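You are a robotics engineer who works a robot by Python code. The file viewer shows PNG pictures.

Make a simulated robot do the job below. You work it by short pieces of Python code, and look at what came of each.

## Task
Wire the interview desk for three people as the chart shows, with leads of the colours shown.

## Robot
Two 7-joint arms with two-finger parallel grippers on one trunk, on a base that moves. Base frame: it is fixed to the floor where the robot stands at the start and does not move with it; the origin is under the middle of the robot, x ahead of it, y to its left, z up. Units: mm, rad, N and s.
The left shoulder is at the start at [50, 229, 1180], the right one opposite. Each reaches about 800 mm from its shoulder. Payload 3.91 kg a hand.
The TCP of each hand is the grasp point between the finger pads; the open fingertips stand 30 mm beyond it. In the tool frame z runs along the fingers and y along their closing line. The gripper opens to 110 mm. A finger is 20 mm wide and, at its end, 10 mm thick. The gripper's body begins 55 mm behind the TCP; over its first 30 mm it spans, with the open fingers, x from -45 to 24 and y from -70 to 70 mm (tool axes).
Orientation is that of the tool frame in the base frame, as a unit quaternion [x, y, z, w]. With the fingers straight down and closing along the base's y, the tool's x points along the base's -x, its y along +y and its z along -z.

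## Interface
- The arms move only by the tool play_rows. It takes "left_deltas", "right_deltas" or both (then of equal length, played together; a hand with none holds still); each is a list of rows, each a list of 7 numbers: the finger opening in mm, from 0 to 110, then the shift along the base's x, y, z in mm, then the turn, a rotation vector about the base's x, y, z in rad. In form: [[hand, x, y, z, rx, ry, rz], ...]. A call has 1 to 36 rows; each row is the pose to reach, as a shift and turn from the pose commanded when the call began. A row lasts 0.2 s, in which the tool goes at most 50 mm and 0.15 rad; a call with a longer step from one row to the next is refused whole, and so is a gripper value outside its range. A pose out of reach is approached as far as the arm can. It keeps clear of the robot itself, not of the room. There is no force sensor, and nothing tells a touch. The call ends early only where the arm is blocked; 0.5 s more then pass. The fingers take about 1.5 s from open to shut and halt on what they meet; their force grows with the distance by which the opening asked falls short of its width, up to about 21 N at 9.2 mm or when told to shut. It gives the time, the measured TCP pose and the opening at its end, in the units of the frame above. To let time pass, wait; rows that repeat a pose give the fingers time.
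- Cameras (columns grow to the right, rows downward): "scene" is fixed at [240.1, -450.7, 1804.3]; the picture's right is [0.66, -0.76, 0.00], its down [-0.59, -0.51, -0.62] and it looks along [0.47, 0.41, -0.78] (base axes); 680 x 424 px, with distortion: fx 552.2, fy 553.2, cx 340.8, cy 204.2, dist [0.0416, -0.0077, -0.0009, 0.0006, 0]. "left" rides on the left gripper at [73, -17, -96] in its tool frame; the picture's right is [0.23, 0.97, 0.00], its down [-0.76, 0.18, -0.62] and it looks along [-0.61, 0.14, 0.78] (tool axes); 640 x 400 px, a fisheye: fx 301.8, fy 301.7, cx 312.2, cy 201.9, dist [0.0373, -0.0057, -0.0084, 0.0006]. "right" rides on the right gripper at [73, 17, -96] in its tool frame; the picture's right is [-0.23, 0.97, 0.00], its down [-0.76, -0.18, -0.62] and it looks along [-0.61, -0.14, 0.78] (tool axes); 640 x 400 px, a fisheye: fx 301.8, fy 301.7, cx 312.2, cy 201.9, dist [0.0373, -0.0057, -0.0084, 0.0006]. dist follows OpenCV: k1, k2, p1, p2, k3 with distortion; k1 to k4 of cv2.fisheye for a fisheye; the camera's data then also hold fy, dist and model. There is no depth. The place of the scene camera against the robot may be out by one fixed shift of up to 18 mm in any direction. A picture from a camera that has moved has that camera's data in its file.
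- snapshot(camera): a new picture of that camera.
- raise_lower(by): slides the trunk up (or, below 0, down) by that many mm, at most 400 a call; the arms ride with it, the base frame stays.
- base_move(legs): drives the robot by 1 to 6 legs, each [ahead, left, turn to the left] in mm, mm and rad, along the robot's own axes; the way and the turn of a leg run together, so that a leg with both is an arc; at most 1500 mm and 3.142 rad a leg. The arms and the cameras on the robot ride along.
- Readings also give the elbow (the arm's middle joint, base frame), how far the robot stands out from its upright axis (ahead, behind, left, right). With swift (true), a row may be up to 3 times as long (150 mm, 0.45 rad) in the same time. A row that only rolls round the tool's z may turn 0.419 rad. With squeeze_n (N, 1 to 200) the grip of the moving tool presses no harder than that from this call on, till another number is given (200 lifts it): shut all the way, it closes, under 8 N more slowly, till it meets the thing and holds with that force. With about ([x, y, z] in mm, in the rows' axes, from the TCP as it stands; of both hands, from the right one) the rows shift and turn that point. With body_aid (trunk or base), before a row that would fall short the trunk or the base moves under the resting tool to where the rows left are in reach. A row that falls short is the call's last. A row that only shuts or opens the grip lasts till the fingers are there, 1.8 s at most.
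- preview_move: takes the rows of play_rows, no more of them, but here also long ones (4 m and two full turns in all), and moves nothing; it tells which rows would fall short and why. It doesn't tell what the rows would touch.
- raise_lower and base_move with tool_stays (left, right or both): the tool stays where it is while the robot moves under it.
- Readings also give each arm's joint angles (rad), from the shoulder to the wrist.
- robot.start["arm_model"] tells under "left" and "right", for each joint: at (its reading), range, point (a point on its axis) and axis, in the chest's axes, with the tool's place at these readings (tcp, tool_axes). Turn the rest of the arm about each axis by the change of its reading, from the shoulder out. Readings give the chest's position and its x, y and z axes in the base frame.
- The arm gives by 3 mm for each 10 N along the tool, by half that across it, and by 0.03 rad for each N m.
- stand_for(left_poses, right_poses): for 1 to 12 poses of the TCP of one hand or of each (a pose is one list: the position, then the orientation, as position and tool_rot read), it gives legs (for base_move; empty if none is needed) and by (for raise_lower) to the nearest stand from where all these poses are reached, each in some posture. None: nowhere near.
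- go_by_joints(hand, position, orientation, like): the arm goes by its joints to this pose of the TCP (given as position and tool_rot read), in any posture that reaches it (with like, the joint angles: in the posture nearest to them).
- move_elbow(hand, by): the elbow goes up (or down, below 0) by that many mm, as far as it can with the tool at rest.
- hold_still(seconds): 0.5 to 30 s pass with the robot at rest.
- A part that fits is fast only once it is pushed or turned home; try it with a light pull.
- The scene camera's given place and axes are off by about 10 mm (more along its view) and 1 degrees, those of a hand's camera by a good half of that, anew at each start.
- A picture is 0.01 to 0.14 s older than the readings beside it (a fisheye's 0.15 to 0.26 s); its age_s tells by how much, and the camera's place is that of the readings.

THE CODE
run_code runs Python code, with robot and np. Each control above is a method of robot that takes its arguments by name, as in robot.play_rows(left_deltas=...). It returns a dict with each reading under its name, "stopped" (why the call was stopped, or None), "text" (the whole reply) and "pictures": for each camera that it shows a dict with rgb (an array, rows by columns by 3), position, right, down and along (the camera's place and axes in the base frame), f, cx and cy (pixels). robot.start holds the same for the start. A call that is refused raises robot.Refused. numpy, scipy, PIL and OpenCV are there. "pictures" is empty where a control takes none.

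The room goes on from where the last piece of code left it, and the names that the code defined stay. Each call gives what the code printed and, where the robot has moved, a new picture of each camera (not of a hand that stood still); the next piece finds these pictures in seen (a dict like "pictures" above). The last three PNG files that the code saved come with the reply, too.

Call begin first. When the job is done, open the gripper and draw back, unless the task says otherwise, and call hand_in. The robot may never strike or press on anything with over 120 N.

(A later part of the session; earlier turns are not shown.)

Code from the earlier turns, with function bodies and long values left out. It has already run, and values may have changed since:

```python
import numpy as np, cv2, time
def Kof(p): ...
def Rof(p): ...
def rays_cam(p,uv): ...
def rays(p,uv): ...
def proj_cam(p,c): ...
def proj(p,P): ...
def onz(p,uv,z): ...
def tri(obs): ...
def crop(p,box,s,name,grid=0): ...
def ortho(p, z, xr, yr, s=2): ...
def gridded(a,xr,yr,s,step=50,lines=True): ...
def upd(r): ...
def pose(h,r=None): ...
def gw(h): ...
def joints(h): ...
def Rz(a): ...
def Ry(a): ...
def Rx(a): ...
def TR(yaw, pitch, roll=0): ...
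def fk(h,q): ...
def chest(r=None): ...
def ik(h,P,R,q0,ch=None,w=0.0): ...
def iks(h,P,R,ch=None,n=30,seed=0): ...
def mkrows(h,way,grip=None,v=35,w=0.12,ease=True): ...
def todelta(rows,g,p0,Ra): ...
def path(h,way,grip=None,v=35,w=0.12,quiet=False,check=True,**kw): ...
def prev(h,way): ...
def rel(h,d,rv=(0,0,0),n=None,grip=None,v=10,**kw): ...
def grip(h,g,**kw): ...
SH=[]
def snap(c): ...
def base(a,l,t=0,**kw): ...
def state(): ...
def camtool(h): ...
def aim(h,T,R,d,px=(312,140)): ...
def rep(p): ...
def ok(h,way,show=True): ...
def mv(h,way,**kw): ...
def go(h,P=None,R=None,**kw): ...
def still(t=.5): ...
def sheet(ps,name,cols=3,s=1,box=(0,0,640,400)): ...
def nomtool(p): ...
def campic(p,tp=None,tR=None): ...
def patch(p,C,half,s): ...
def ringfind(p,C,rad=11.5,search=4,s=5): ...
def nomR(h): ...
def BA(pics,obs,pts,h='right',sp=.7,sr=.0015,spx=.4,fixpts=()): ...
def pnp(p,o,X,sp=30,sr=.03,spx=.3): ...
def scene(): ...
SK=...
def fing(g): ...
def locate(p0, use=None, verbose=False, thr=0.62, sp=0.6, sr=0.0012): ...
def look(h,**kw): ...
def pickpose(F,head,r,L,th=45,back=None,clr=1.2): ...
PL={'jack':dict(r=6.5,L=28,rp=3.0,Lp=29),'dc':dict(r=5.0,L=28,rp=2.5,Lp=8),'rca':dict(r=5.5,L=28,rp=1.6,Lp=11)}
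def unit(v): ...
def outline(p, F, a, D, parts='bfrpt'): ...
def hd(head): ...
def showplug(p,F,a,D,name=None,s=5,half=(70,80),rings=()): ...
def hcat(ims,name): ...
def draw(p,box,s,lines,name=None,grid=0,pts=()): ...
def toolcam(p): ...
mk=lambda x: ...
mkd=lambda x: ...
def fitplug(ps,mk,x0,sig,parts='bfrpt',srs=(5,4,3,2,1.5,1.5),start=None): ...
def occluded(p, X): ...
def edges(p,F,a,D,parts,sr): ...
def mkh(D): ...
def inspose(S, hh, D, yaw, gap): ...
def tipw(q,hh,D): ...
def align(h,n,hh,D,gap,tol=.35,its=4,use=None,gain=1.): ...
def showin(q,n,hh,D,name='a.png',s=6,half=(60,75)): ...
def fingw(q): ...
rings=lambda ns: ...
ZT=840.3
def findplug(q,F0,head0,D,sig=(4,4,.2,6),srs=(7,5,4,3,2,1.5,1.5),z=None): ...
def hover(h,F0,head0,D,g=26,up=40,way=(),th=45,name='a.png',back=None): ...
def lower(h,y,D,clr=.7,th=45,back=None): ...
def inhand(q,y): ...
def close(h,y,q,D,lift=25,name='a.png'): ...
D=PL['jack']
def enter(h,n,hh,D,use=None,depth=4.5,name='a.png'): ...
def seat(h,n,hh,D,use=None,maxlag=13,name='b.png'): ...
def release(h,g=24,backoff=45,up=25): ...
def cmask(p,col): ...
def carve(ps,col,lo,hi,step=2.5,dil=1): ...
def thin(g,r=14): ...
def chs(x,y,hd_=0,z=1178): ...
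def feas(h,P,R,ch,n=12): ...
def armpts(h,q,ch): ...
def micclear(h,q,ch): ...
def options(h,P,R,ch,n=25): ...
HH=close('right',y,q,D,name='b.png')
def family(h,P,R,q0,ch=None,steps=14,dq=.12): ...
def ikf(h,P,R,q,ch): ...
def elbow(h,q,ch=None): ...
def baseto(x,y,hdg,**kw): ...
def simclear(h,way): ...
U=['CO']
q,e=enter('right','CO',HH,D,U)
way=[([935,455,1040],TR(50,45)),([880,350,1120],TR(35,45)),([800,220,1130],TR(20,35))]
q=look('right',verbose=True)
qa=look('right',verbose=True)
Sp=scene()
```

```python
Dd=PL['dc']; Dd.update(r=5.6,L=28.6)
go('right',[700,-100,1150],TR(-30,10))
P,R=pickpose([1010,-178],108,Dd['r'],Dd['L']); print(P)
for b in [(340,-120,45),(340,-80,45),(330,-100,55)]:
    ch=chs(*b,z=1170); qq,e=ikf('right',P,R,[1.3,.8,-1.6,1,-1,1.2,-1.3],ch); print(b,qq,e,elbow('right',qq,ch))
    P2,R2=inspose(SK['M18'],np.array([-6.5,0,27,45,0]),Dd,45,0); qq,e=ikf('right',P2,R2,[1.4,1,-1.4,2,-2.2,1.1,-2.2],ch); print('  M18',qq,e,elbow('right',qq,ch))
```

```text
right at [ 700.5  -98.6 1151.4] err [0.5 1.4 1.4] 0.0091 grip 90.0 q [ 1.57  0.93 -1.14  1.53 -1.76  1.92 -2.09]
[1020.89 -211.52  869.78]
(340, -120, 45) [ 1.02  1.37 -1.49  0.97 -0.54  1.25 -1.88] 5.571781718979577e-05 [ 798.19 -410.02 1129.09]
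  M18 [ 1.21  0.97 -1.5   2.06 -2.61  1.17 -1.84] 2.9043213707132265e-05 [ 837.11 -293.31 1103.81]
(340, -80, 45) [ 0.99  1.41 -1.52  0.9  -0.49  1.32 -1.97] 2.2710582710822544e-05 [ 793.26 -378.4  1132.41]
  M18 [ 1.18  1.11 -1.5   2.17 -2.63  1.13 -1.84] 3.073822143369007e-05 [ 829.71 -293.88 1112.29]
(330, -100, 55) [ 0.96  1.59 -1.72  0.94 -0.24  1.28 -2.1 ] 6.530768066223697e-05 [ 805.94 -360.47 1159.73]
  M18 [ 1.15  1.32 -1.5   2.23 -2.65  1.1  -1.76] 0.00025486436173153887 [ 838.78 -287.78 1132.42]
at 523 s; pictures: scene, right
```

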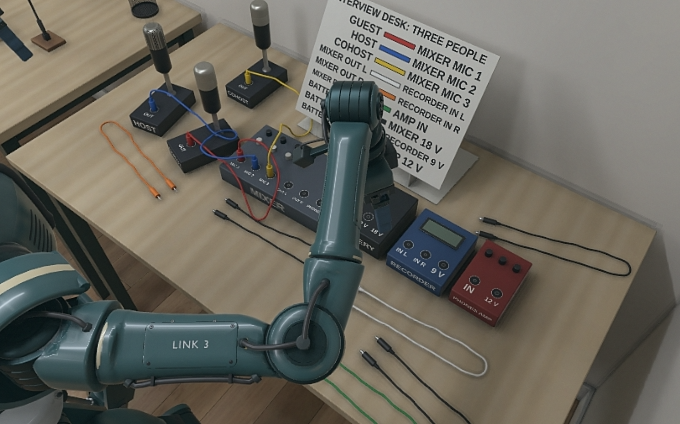

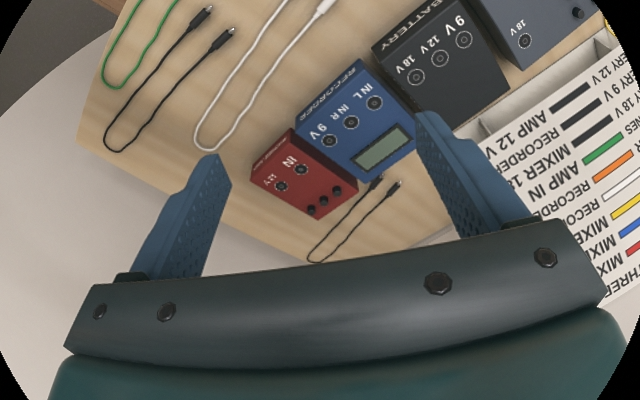

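```python
go('right',[610,-130,1150],TR(-60,0))
baseto(330,-110,45); state()
way=[([960,-200,1060],TR(-60,-25))]
mv('right',way); q=look('right',verbose=True); state()
xr=(920,1120);yr=(-330,-60)
gridded(ortho(q,ZT+5.5,xr,yr,5),xr,yr,5,20,False).save('b.png')
```

```text
right at [ 609.8 -130.3 1148.5] err [-0.2 -0.3 -1.5] 0.0045 grip 90.0 q [ 1.5   1.18 -1.06  1.74 -1.52  2.02 -1.53]
base stopped in leg 1: the robot was blocked (the scanner: something stands in the base's way); the commanded pose is now the measured one [308.2, -87.9, 0.721] [484.0, 295.0, 598.0, 575.0]
left [ 314.6  385.4 1220.4] z [ 0.2   0.17 -0.97] g 99.8 q [ 2.33  1.46 -1.6   2.18 -1.24  1.92 -2.38] elb [22.0, 372.5, 1241.4]
right [ 877.1  -93.8 1148.8] z [ 0.01 -0.   -1.  ] g 90.0 q [ 1.5   1.17 -1.06  1.74 -1.52  2.02 -1.53] elb [784.6, -347.4, 1206.8]
base [308.2, -87.9, 0.721] chest [308.6, -88.2, 1207.2] [484.0, 295.0, 598.0, 575.0] [-427.0, 76.0]
right at [ 960.  -199.2 1059.2] err [ 0.   0.8 -0.8] 0.0014 grip 90.0 q [ 1.22  1.44 -1.07  1.32 -1.21  1.66 -1.46]
locate ['R9', 'RL', 'RR'] corr [-0.62 -0.49 -0.03] [-0.21  0.3   0.56] res 0.0915
left [ 314.6  385.4 1220.4] z [ 0.2   0.17 -0.97] g 99.8 q [ 2.33  1.46 -1.6   2.18 -1.24  1.92 -2.38] elb [22.0, 372.5, 1241.4]
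right [ 960.  -199.  1059.3] z [-0.21  0.37 -0.91] g 90.0 q [ 1.22  1.44 -1.07  1.32 -1.22  1.66 -1.46] elb [743.5, -417.9, 1196.9]
base [308.2, -87.9, 0.721] chest [308.6, -88.2, 1207.2] [478.0, 295.0, 598.0, 640.0] [-427.0, 76.0]
at 537 s; pictures: scene, right, left, b.png
```

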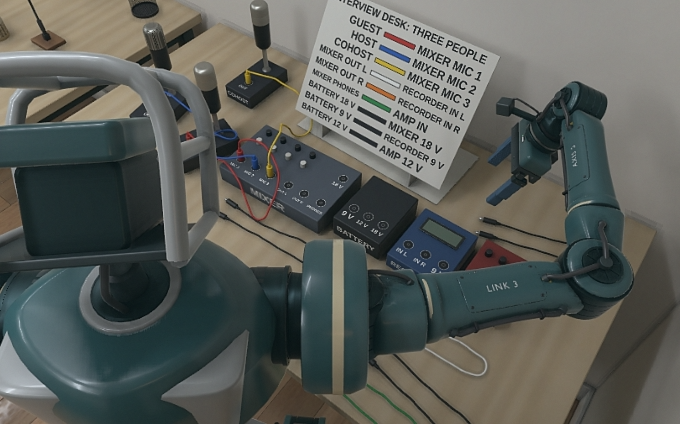

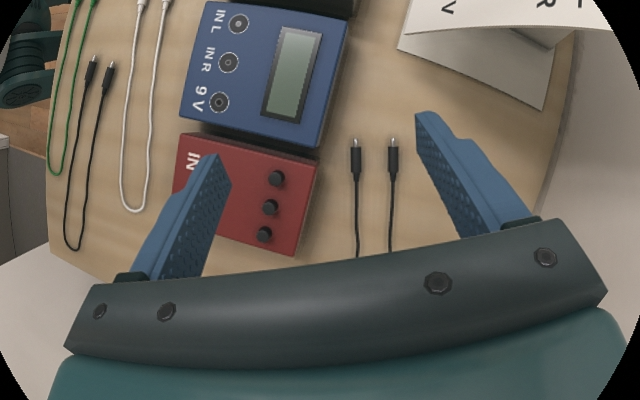

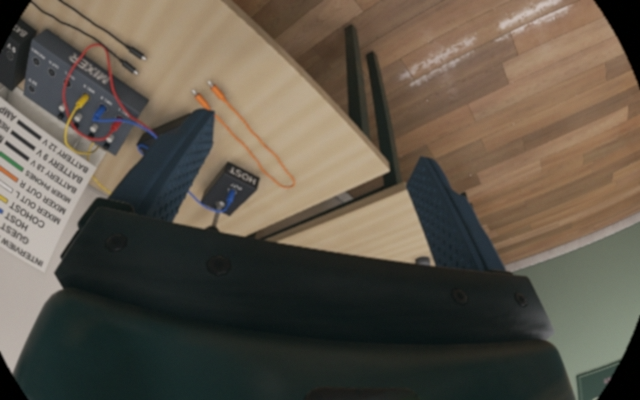

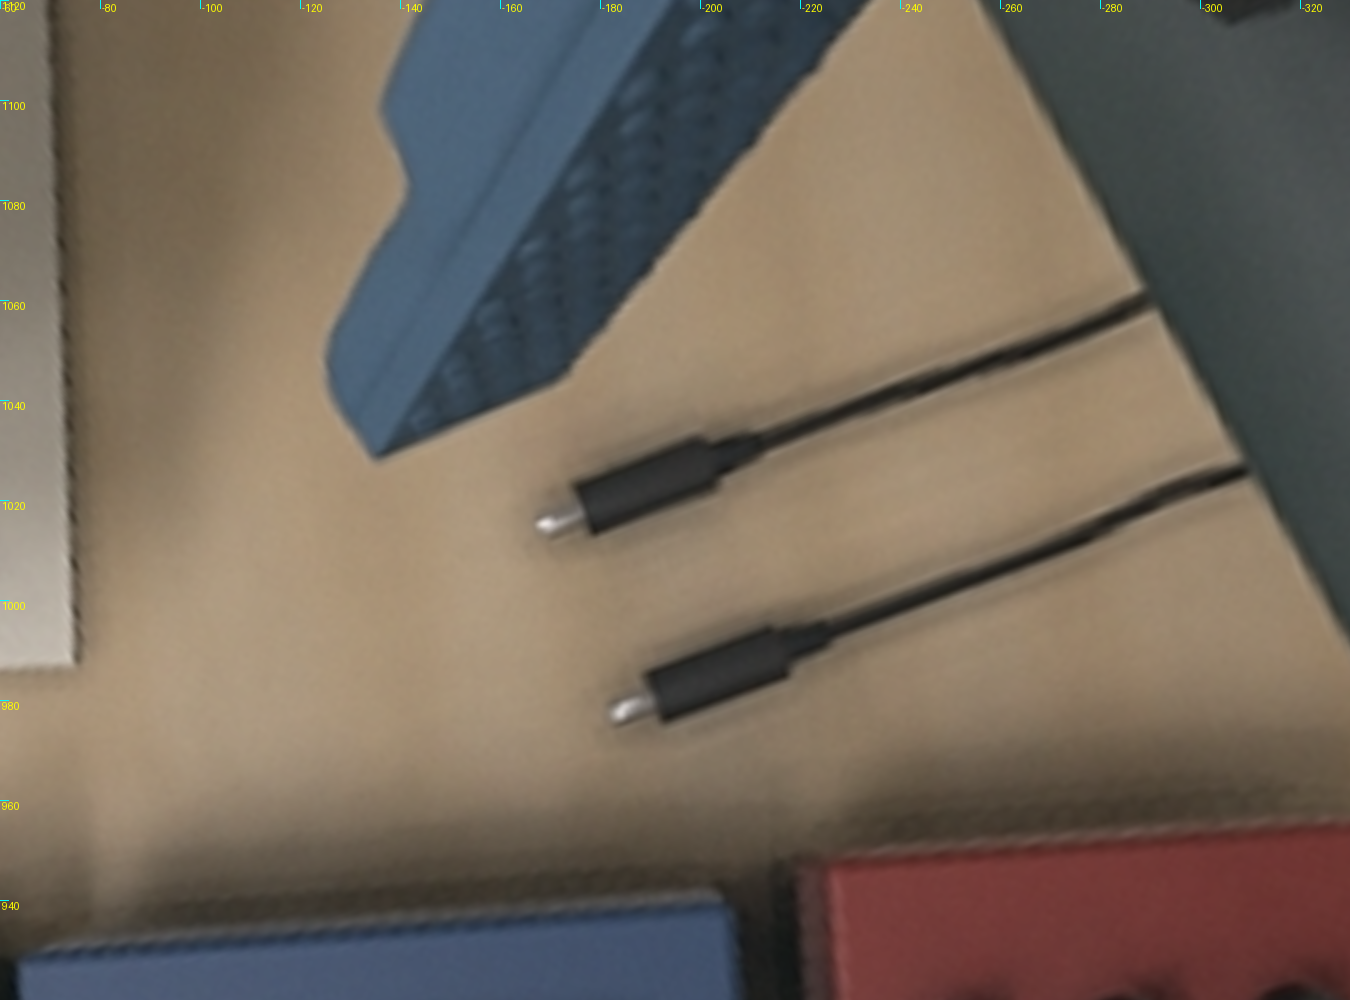

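```python
D=Dd
y,e=findplug(q,[981,-191],110,D); print(y,e)
P,R=pickpose(y,y[3],D['r'],D['L']); print(ok('right',[(P+[0,0,40],R),(P,R)]))
r=upd(robot.raise_lower(by=-50,tool_stays='right')); print(r['stopped'])
y,q=hover('right',y,y[3],D,g=22); state()
```

```text
[ 980.19 -190.19  845.89  110.06] 0.08
True
None
right at [ 993.3 -222.5  908.8] err [ 1.02  0.79 -0.48] 0.0054 grip 22.7 q [ 0.99  1.34 -1.22  0.9  -0.75  1.47 -1.82]
plug [ 980.31 -190.    845.88  110.52] 0.13 ['A12', 'AI', 'R9', 'RR']
left [ 313.3  386.7 1170.9] z [ 0.2   0.17 -0.97] g 99.8 q [ 2.3   1.47 -1.57  2.18 -1.25  1.92 -2.37] elb [24.0, 373.8, 1193.2]
right [ 993.4 -222.9  909. ] z [-0.24  0.66 -0.71] g 22.7 q [ 0.99  1.35 -1.22  0.9  -0.75  1.47 -1.82] elb [754.3, -400.1, 1115.6]
base [308.2, -87.9, 0.721] chest [309.0, -87.9, 1159.2] [470.0, 295.0, 598.0, 736.0] [-377.0, 126.0]
at 543 s; pictures: scene, right, left, a.png
```

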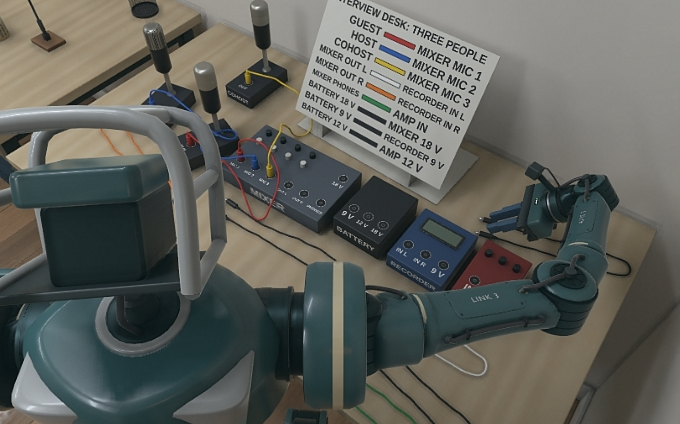

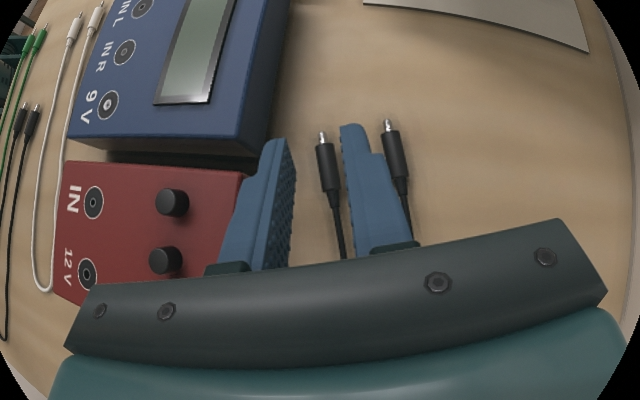

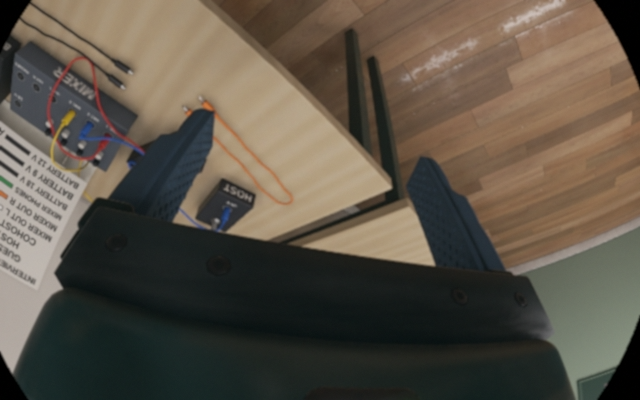

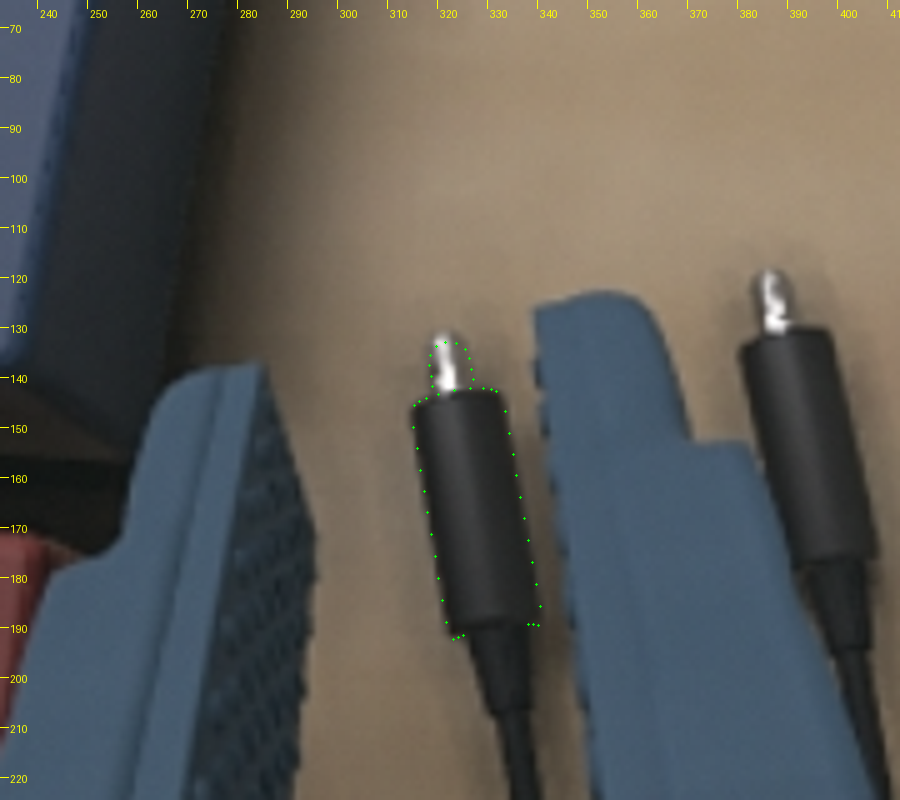

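```python
D.update(r=5.55,L=28.2,Lp=10.2)
y,q=lower('right',y,D)
x,e=fitplug([q],mk,[*y,5.5,28,2.75,10],[1,1,.01,2,.5,1,.01,.01],'bfr',srs=(2,1.5,1.5)); print(x,e)
HH=close('right',y,q,D,name='b.png')
crop(SH[-1],(280,80,350,150),12,'a.png',5)
```

```text
lower [ 981.45 -189.99  845.86  110.74] 0.19 d [ 0.64  0.11 -9.43] [0.03 0.16 0.43]
lower [ 981.39 -190.52  845.87  110.64] 0.23 d [0.57 0.19 0.35] [ 0.17 -0.33 -0.12]
[ 981.43 -190.53  845.87  110.51    5.67   28.49    2.75   10.  ] 0.11
grip 10.7 10.7 h0 [-5.81 -0.1  26.79 45.05  0.2 ] hh [-5.7  -0.17 26.68 45.1   0.16] 0.37
at 549 s; pictures: scene, right, b.png, a.png
```

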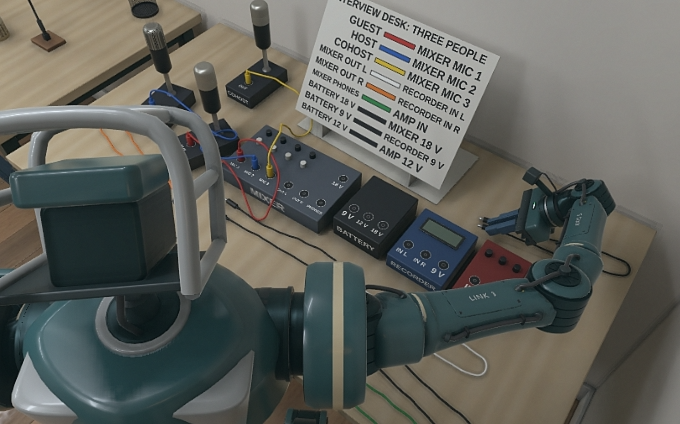

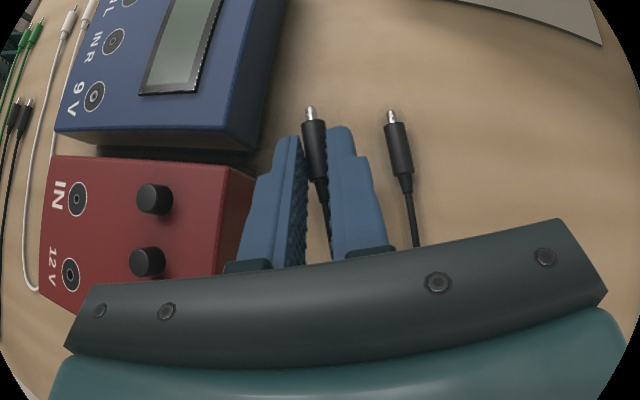

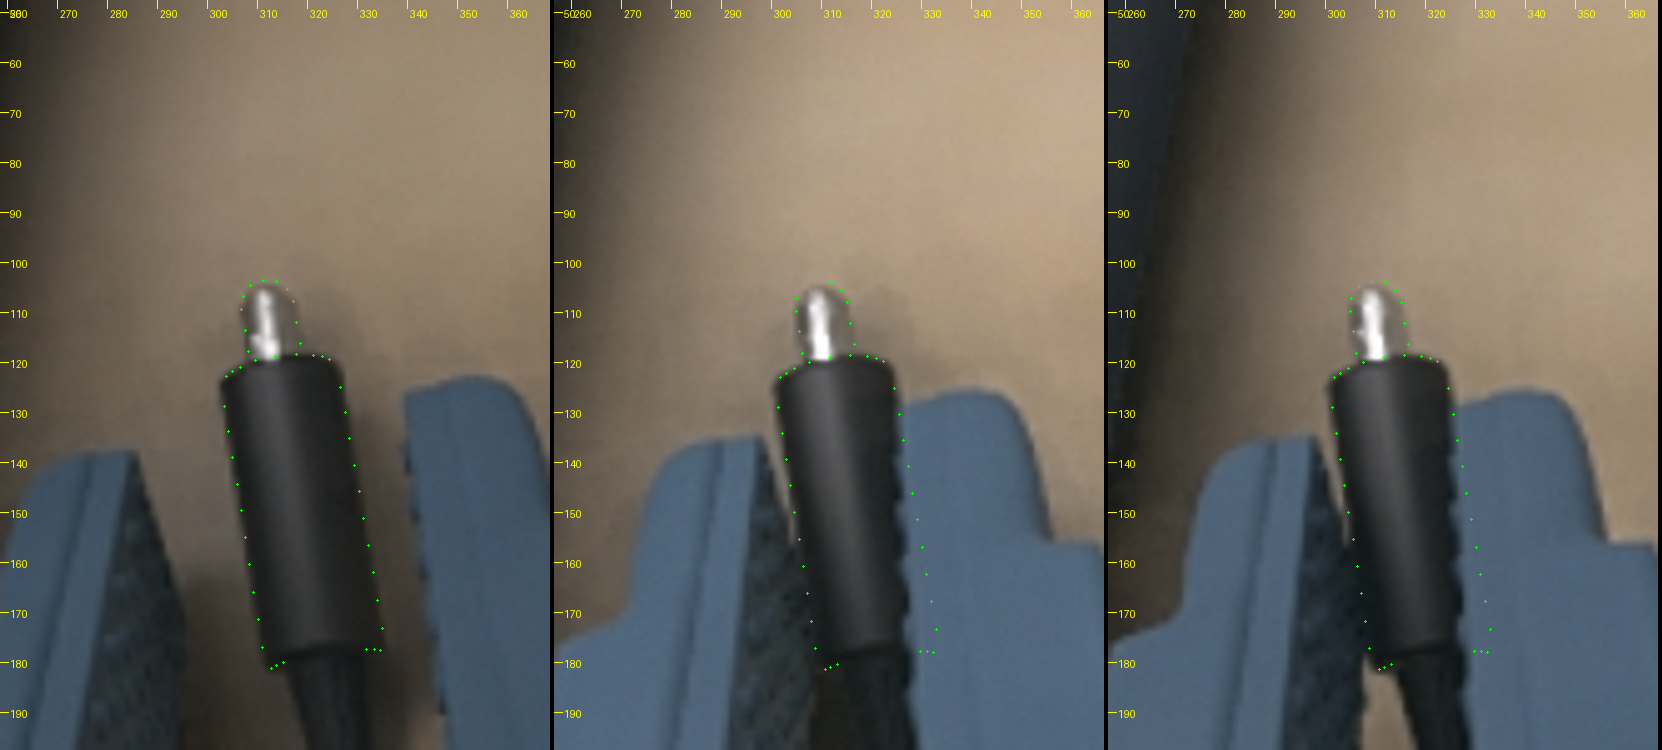

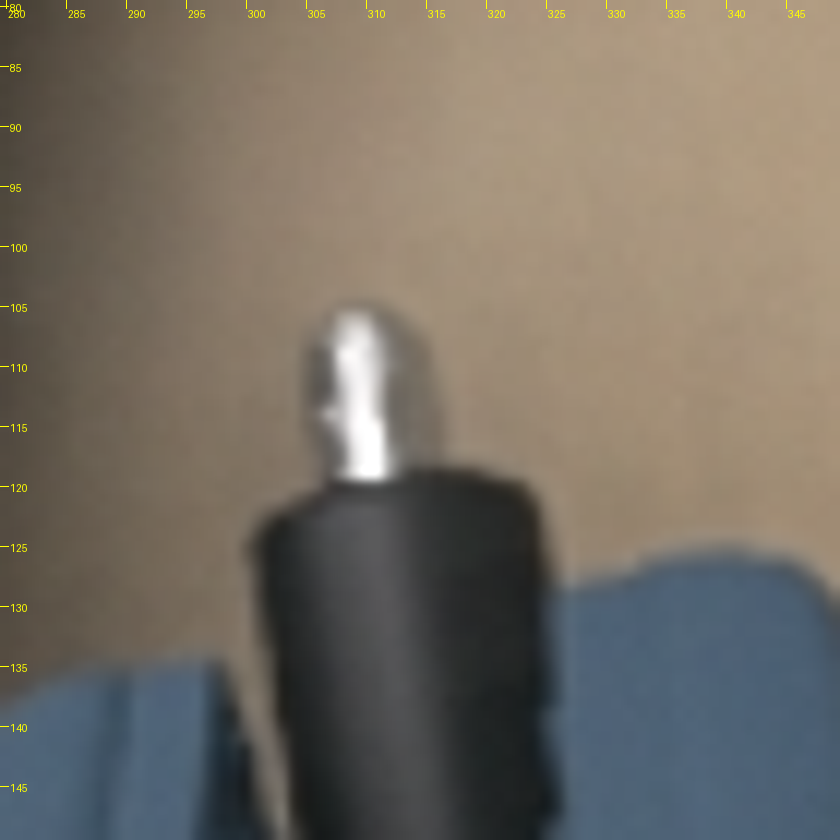

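```python
D['Lp']=9.8
P,R=inspose(SK['M18'],HH,D,45,25); print(P)
way=[([975,-215,990],TR(-60,-25)),([890,-110,1020],TR(-10,15)),([860,40,1005],TR(40,40)),(P,R)]
print(ok('right',way+[(P+[0,0,-45],R)]))
mv('right',way,v=20,w=.08); state()
q=look('right',verbose=True); showin(q,'M18',HH,D,'a.png',5,(70,100))
```

```text
[859.17  91.62 959.48]
True
right at [858.9  92.  959.9] err [-0.27  0.38  0.42] 0.0067 grip 10.7 q [ 1.18  1.   -1.34  2.03 -2.48  1.15 -2.05]
left [ 313.3  386.8 1170.8] z [ 0.2   0.17 -0.97] g 99.8 q [ 2.29  1.48 -1.57  2.19 -1.25  1.91 -2.38] elb [23.3, 371.5, 1191.9]
right [858.9  92.  959.9] z [ 0.5   0.49 -0.71] g 10.7 q [ 1.18  1.   -1.34  2.03 -2.48  1.15 -2.05] elb [792.7, -301.5, 1096.1]
base [308.2, -87.9, 0.721] chest [308.6, -88.7, 1162.0] [561.0, 295.0, 598.0, 544.0] [-382.0, 121.0]
locate ['M18', 'OL'] corr [ 0.43 -0.38 -0.46] [ 0.18  0.3  -0.51] res 0.0525
at 560 s; pictures: scene, right, a.png
```

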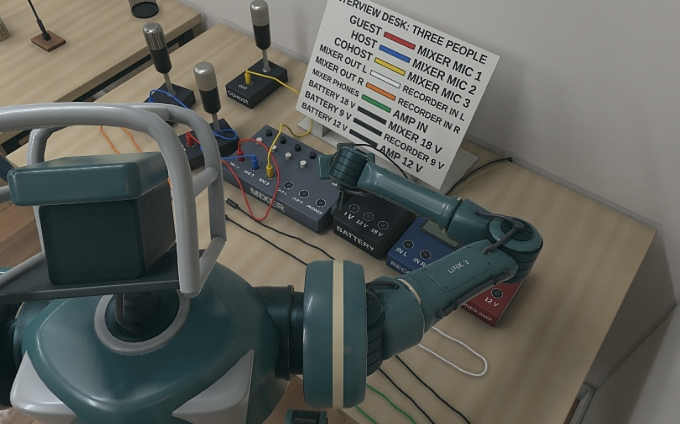

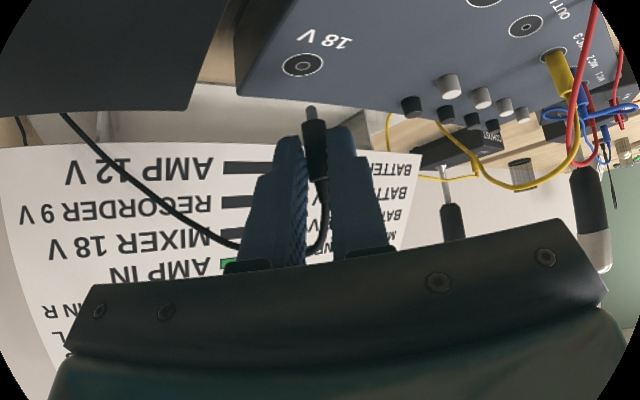

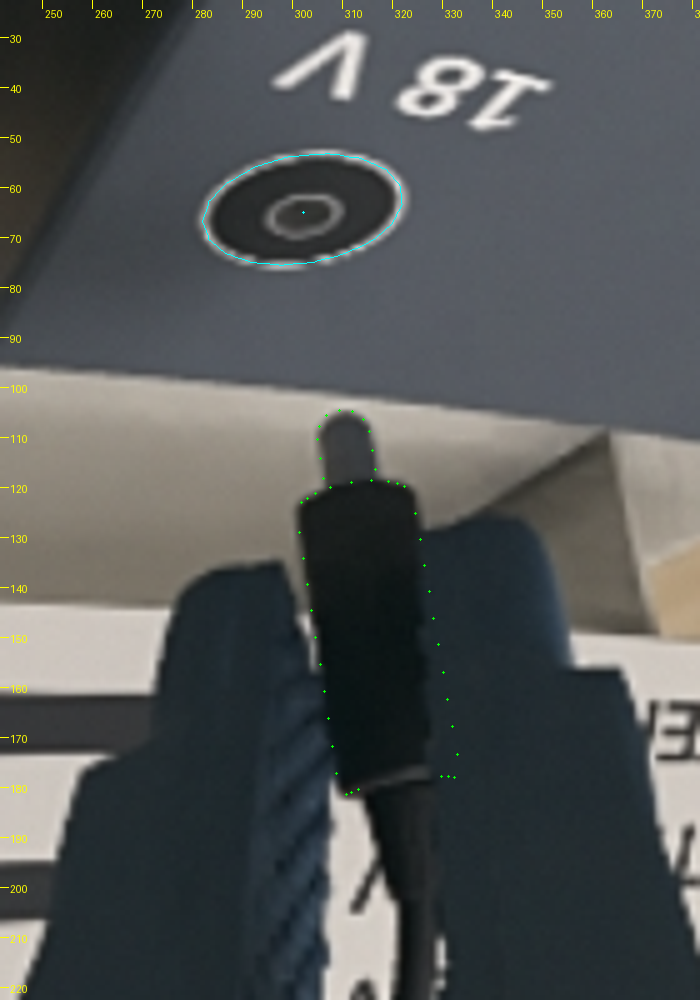

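```python
U=['M18','OL','OR']
q,e=enter('right','M18',HH,D,U,depth=4)
if e[2]<-2.2 and np.linalg.norm(e[:2])<1.5: seat('right','M18',HH,D,U)
```

```text
align M18 err [  0.94   0.58 -15.49] tilt [-0.2  -0.19] ['M18', 'OL']
align M18 err [-0.05 -0.34  0.06] tilt [-0.2  -0.16] ['M18', 'OL', 'OR']
align M18 err [-0.05 -0.34 -6.72] tilt [-0.18 -0.16] ['M18', 'OL', 'OR']
align M18 err [0.54 0.41 0.03] tilt [-0.23 -0.24] ['M18', 'OL', 'OR']
align M18 err [-0.15 -0.29  0.07] tilt [-0.2  -0.21] ['M18', 'OL', 'OR']
entered [ 0.32  0.23 -2.39] [-0.03 -0.05] ['M18', 'OL', 'OR']
seat cmd -10.0 [ 0.39  0.74 -5.17] [0.21 0.24] ['OL', 'OR']
seat cmd -16.0 [ 0.35  0.45 -9.62] [0.51 0.35] ['OL', 'OR']
seat cmd -18.0 [ 0.34  0.42 -9.61] [0.59 0.41] ['OL', 'OR']
done True after light pull [ 0.34  0.74 -9.91] ['OL', 'OR']
at 573 s; pictures: scene, right, a.png, b.png
```

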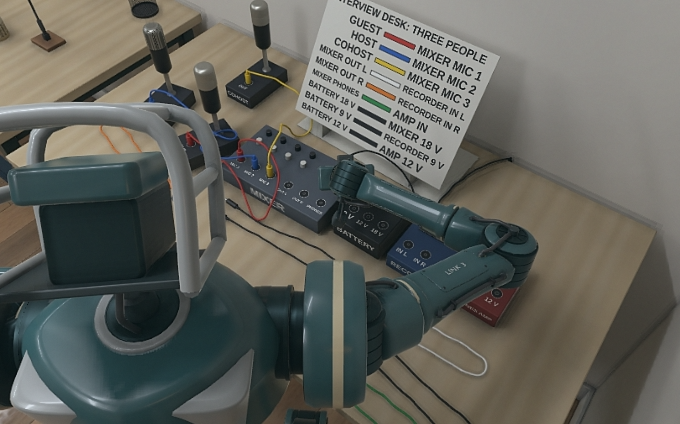

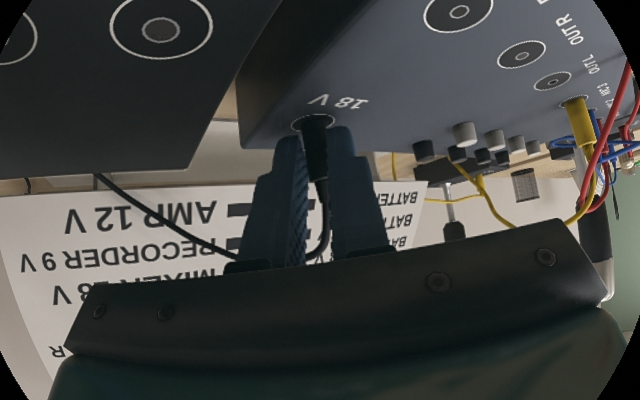

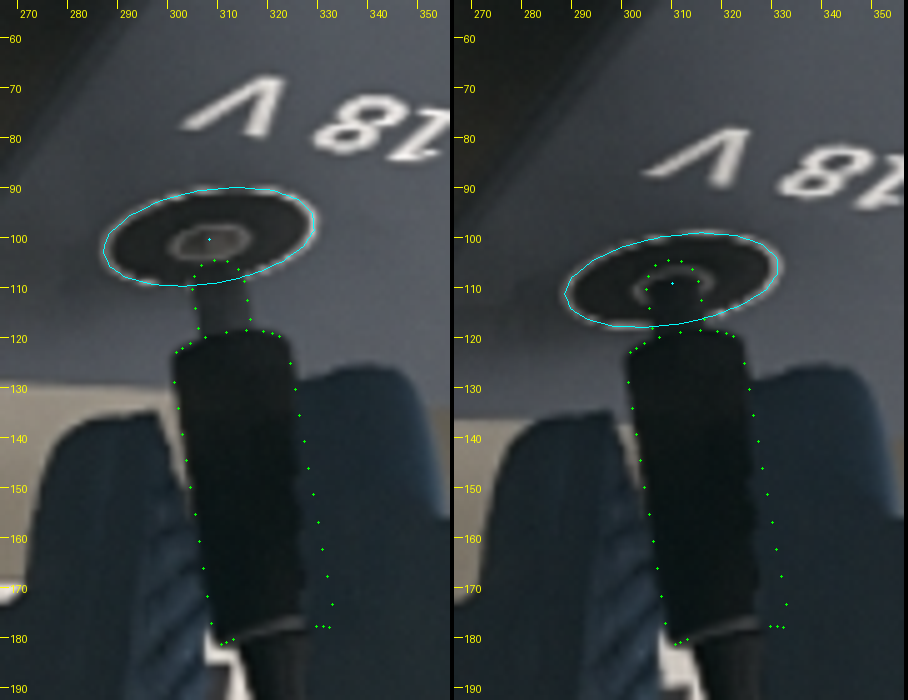

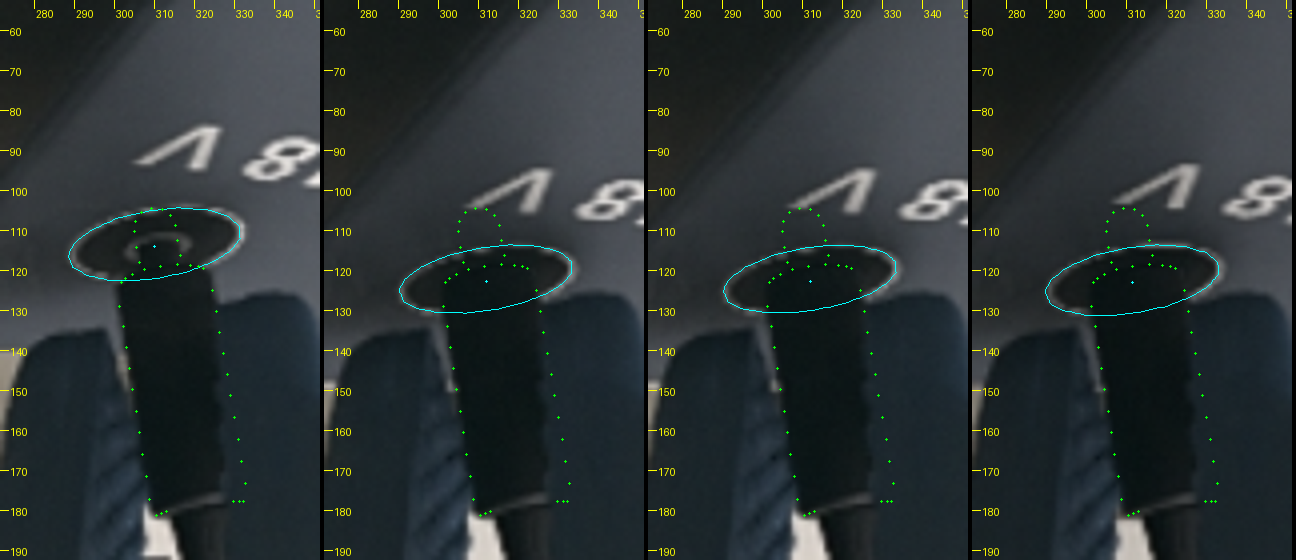

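```python
q=release('right',g=22); a=crop(q,(220,40,420,200),4,None)
grip('right',90)
mv('right',[([840,0,1060],TR(10,25)),([930,-190,1100],TR(-30,5))]); q=look('right',verbose=True)
xr=(820,1200);yr=(-350,200)
hcat([a,gridded(ortho(q,ZT+5.5,xr,yr,2),xr,yr,2,50,False)],'b.png')
```

```text
right at [ 929.8 -189.9 1100.6] err [-0.2  0.1  0.6] 0.0043 grip 90.0 q [ 1.42  1.37 -0.98  1.66 -1.66  2.   -1.66]
locate ['A12', 'AI'] corr [-0.37 -0.26  0.11] [-0.23  0.32  0.03] res 0.0375
at 583 s; pictures: scene, right, b.png
```

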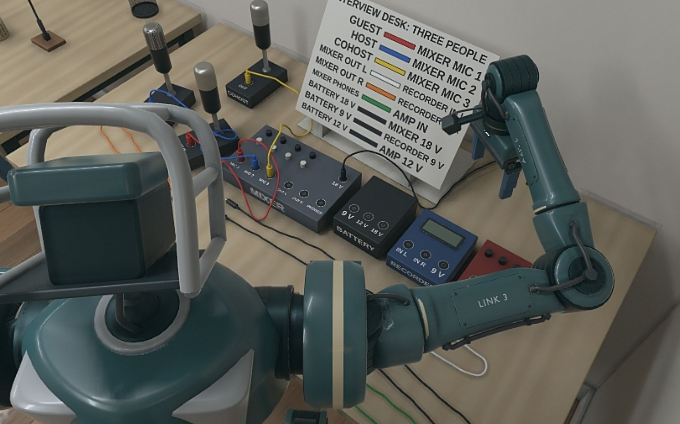

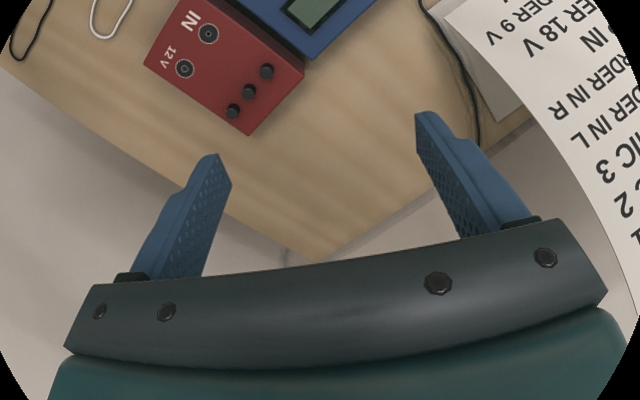

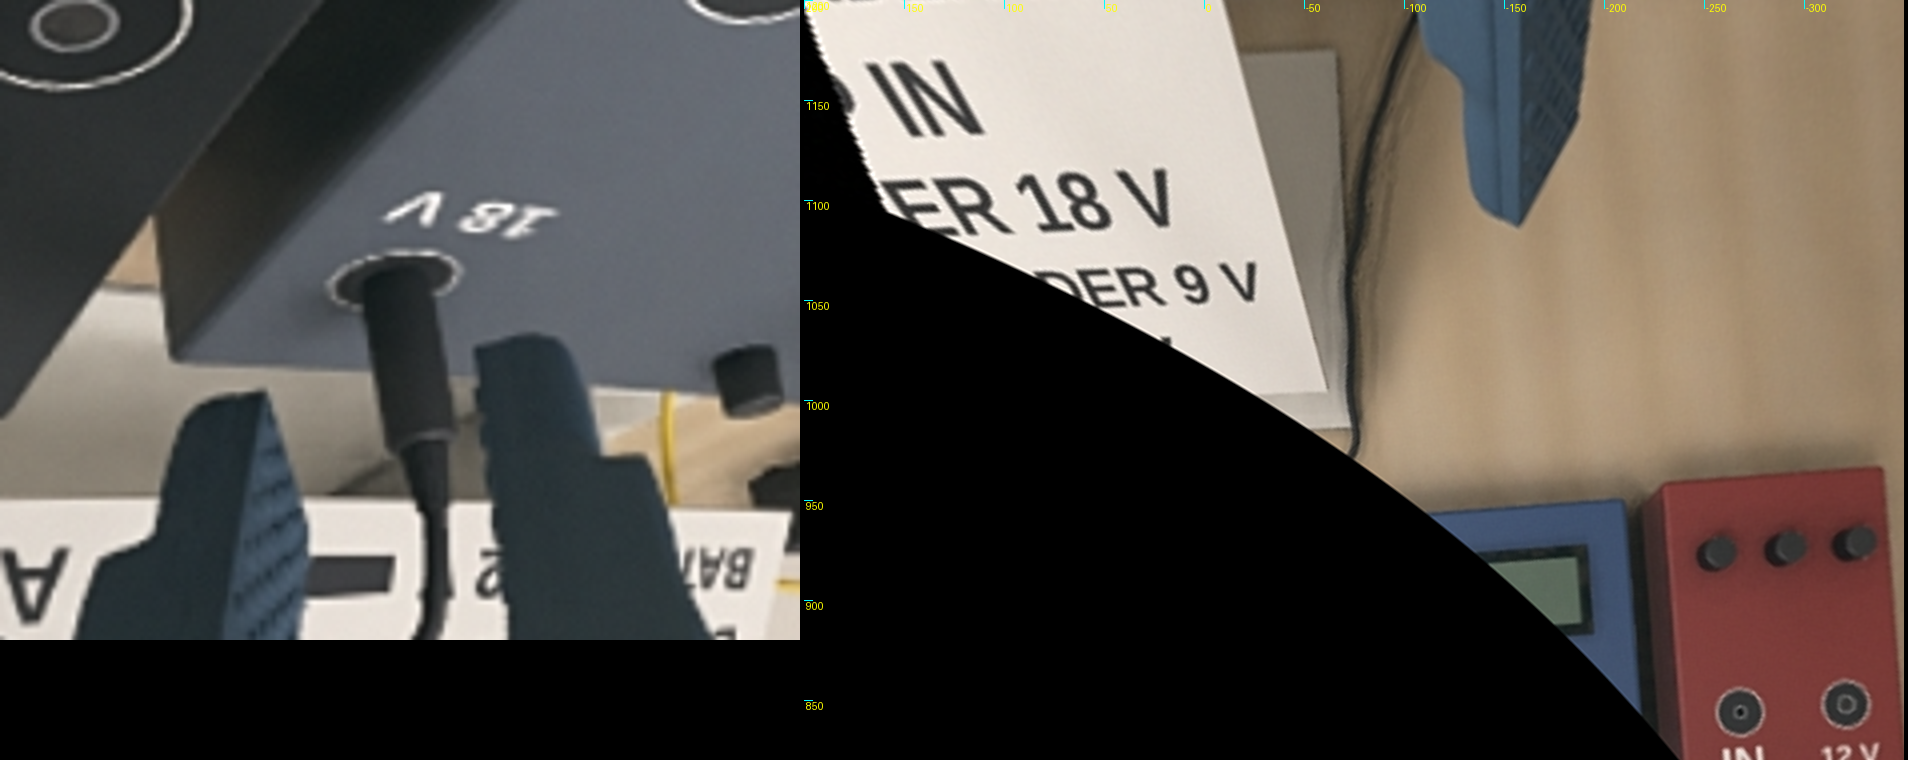

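```python
go('right',[950,-200,1080],TR(20,25)); q=look('right',verbose=True); Sp=scene()
hcat([crop(q,(160,0,460,260),3.5,None,20),crop(Sp,(400,100,580,260),5,None,20)],'b.png')
```

```text
right at [ 949.5 -201.2 1078.8] err [-0.5 -1.2 -1.2] 0.0084 grip 90.0 q [ 1.29  1.64 -1.02  1.9  -1.72  1.47 -2.51]
at 586 s; pictures: scene, right, b.png
```

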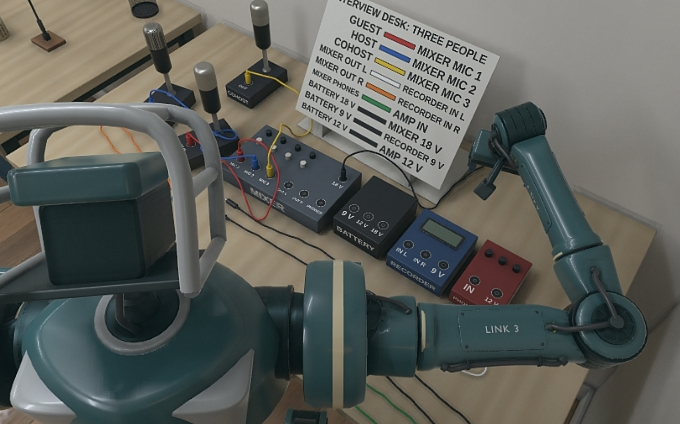

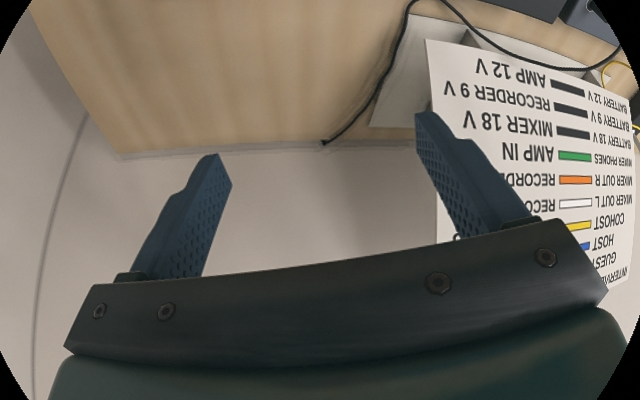

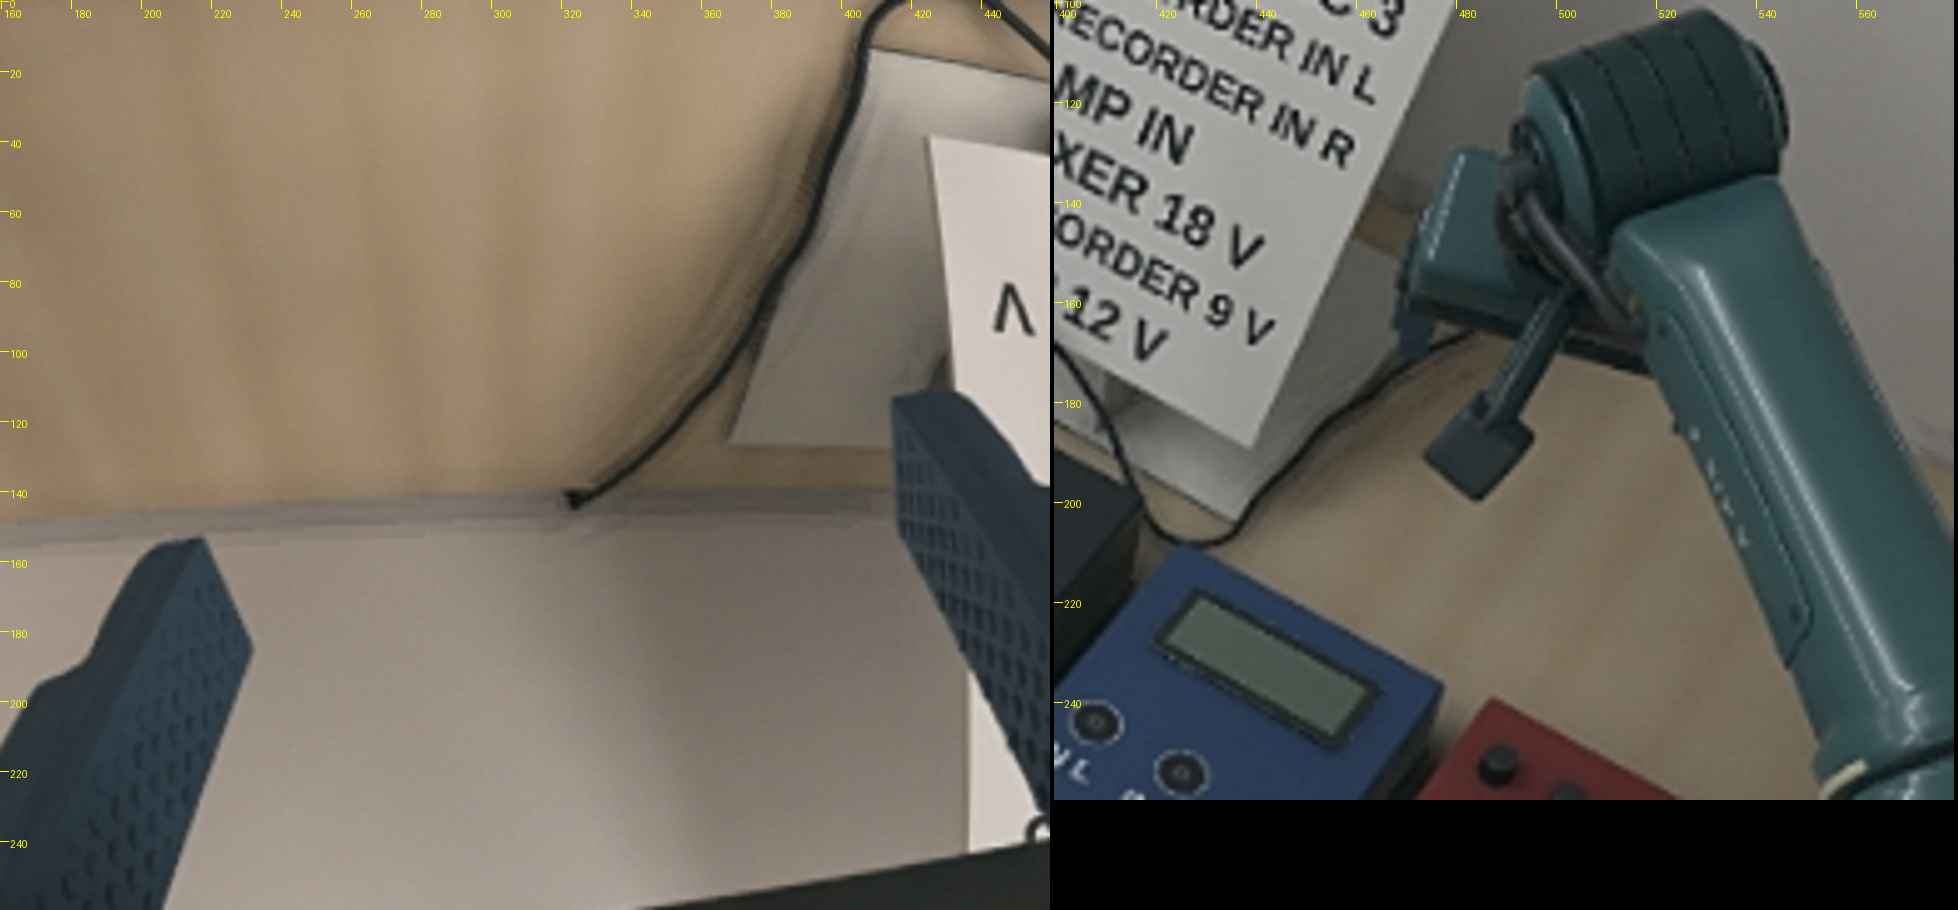

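```python
def curve3(pa,ca,pb,cb):
    cb=np.array(cb,float); cb=np.vstack([np.linspace(cb[i],cb[i+1],20) for i in range(len(cb)-1)]); out=[]
    for uv in ca:
        r_=[tri([(pa,uv),(pb,x)]) for x in cb]; k=np.argmin([t[1][0] for t in r_]); out.append(np.r_[r_[k][0],r_[k][1][0]])
    return np.array(out)
ca=[(410,4),(406,14),(403,28),(395,50),(388,72),(378,85),(368,105),(350,126),(326,142)]
cb=[(400,169),(408,180),(416,201),(422,208),(429,208),(436,204),(442,194),(452,184),(462,177),(468,171),(482,166),(500,161),(512,159)]
print(curve3(q,ca,Sp,cb[3:]))
print('edge',onz(q,[(200,146),(300,141),(400,139)],ZT),'plate',onz(q,[(408,13),(368,125)],ZT+3))
go('right',[915,-120,1020],TR(15,5)); q2=look('right',verbose=True); crop(q2,(160,0,520,260),4,'b.png',20)
```

```text
[[ 986.4   -61.14  816.42    0.01]
 [ 989.15  -73.49  840.5     0.09]
 [1009.75  -68.46  836.01    0.15]
 [1046.89  -63.43  828.08    0.09]
 [1055.79  -79.65  864.17    0.06]
 [1095.48  -74.62  842.55    0.24]
 [1100.85  -94.09  876.06    0.1 ]
 [1099.69 -123.28  913.01    0.32]
 [1152.55 -140.1   895.17    0.17]]
edge [[1230.   -320.28  840.3 ]
 [1220.04 -163.03  840.3 ]
 [1206.99    1.28  840.3 ]] plate [[ 986.21  -73.02  843.3 ]
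 [1173.92  -65.81  843.3 ]]
right at [ 915.2 -119.7 1020.3] err [0.2 0.3 0.3] 0.0041 grip 90.0 q [ 1.26  1.3  -1.07  1.77 -1.68  1.74 -2.25]
locate ['A12'] corr [-0.03 -0.71  0.46] [-0.56  0.11  0.1 ] res 0.03
at 588 s; pictures: scene, right, b.png
```

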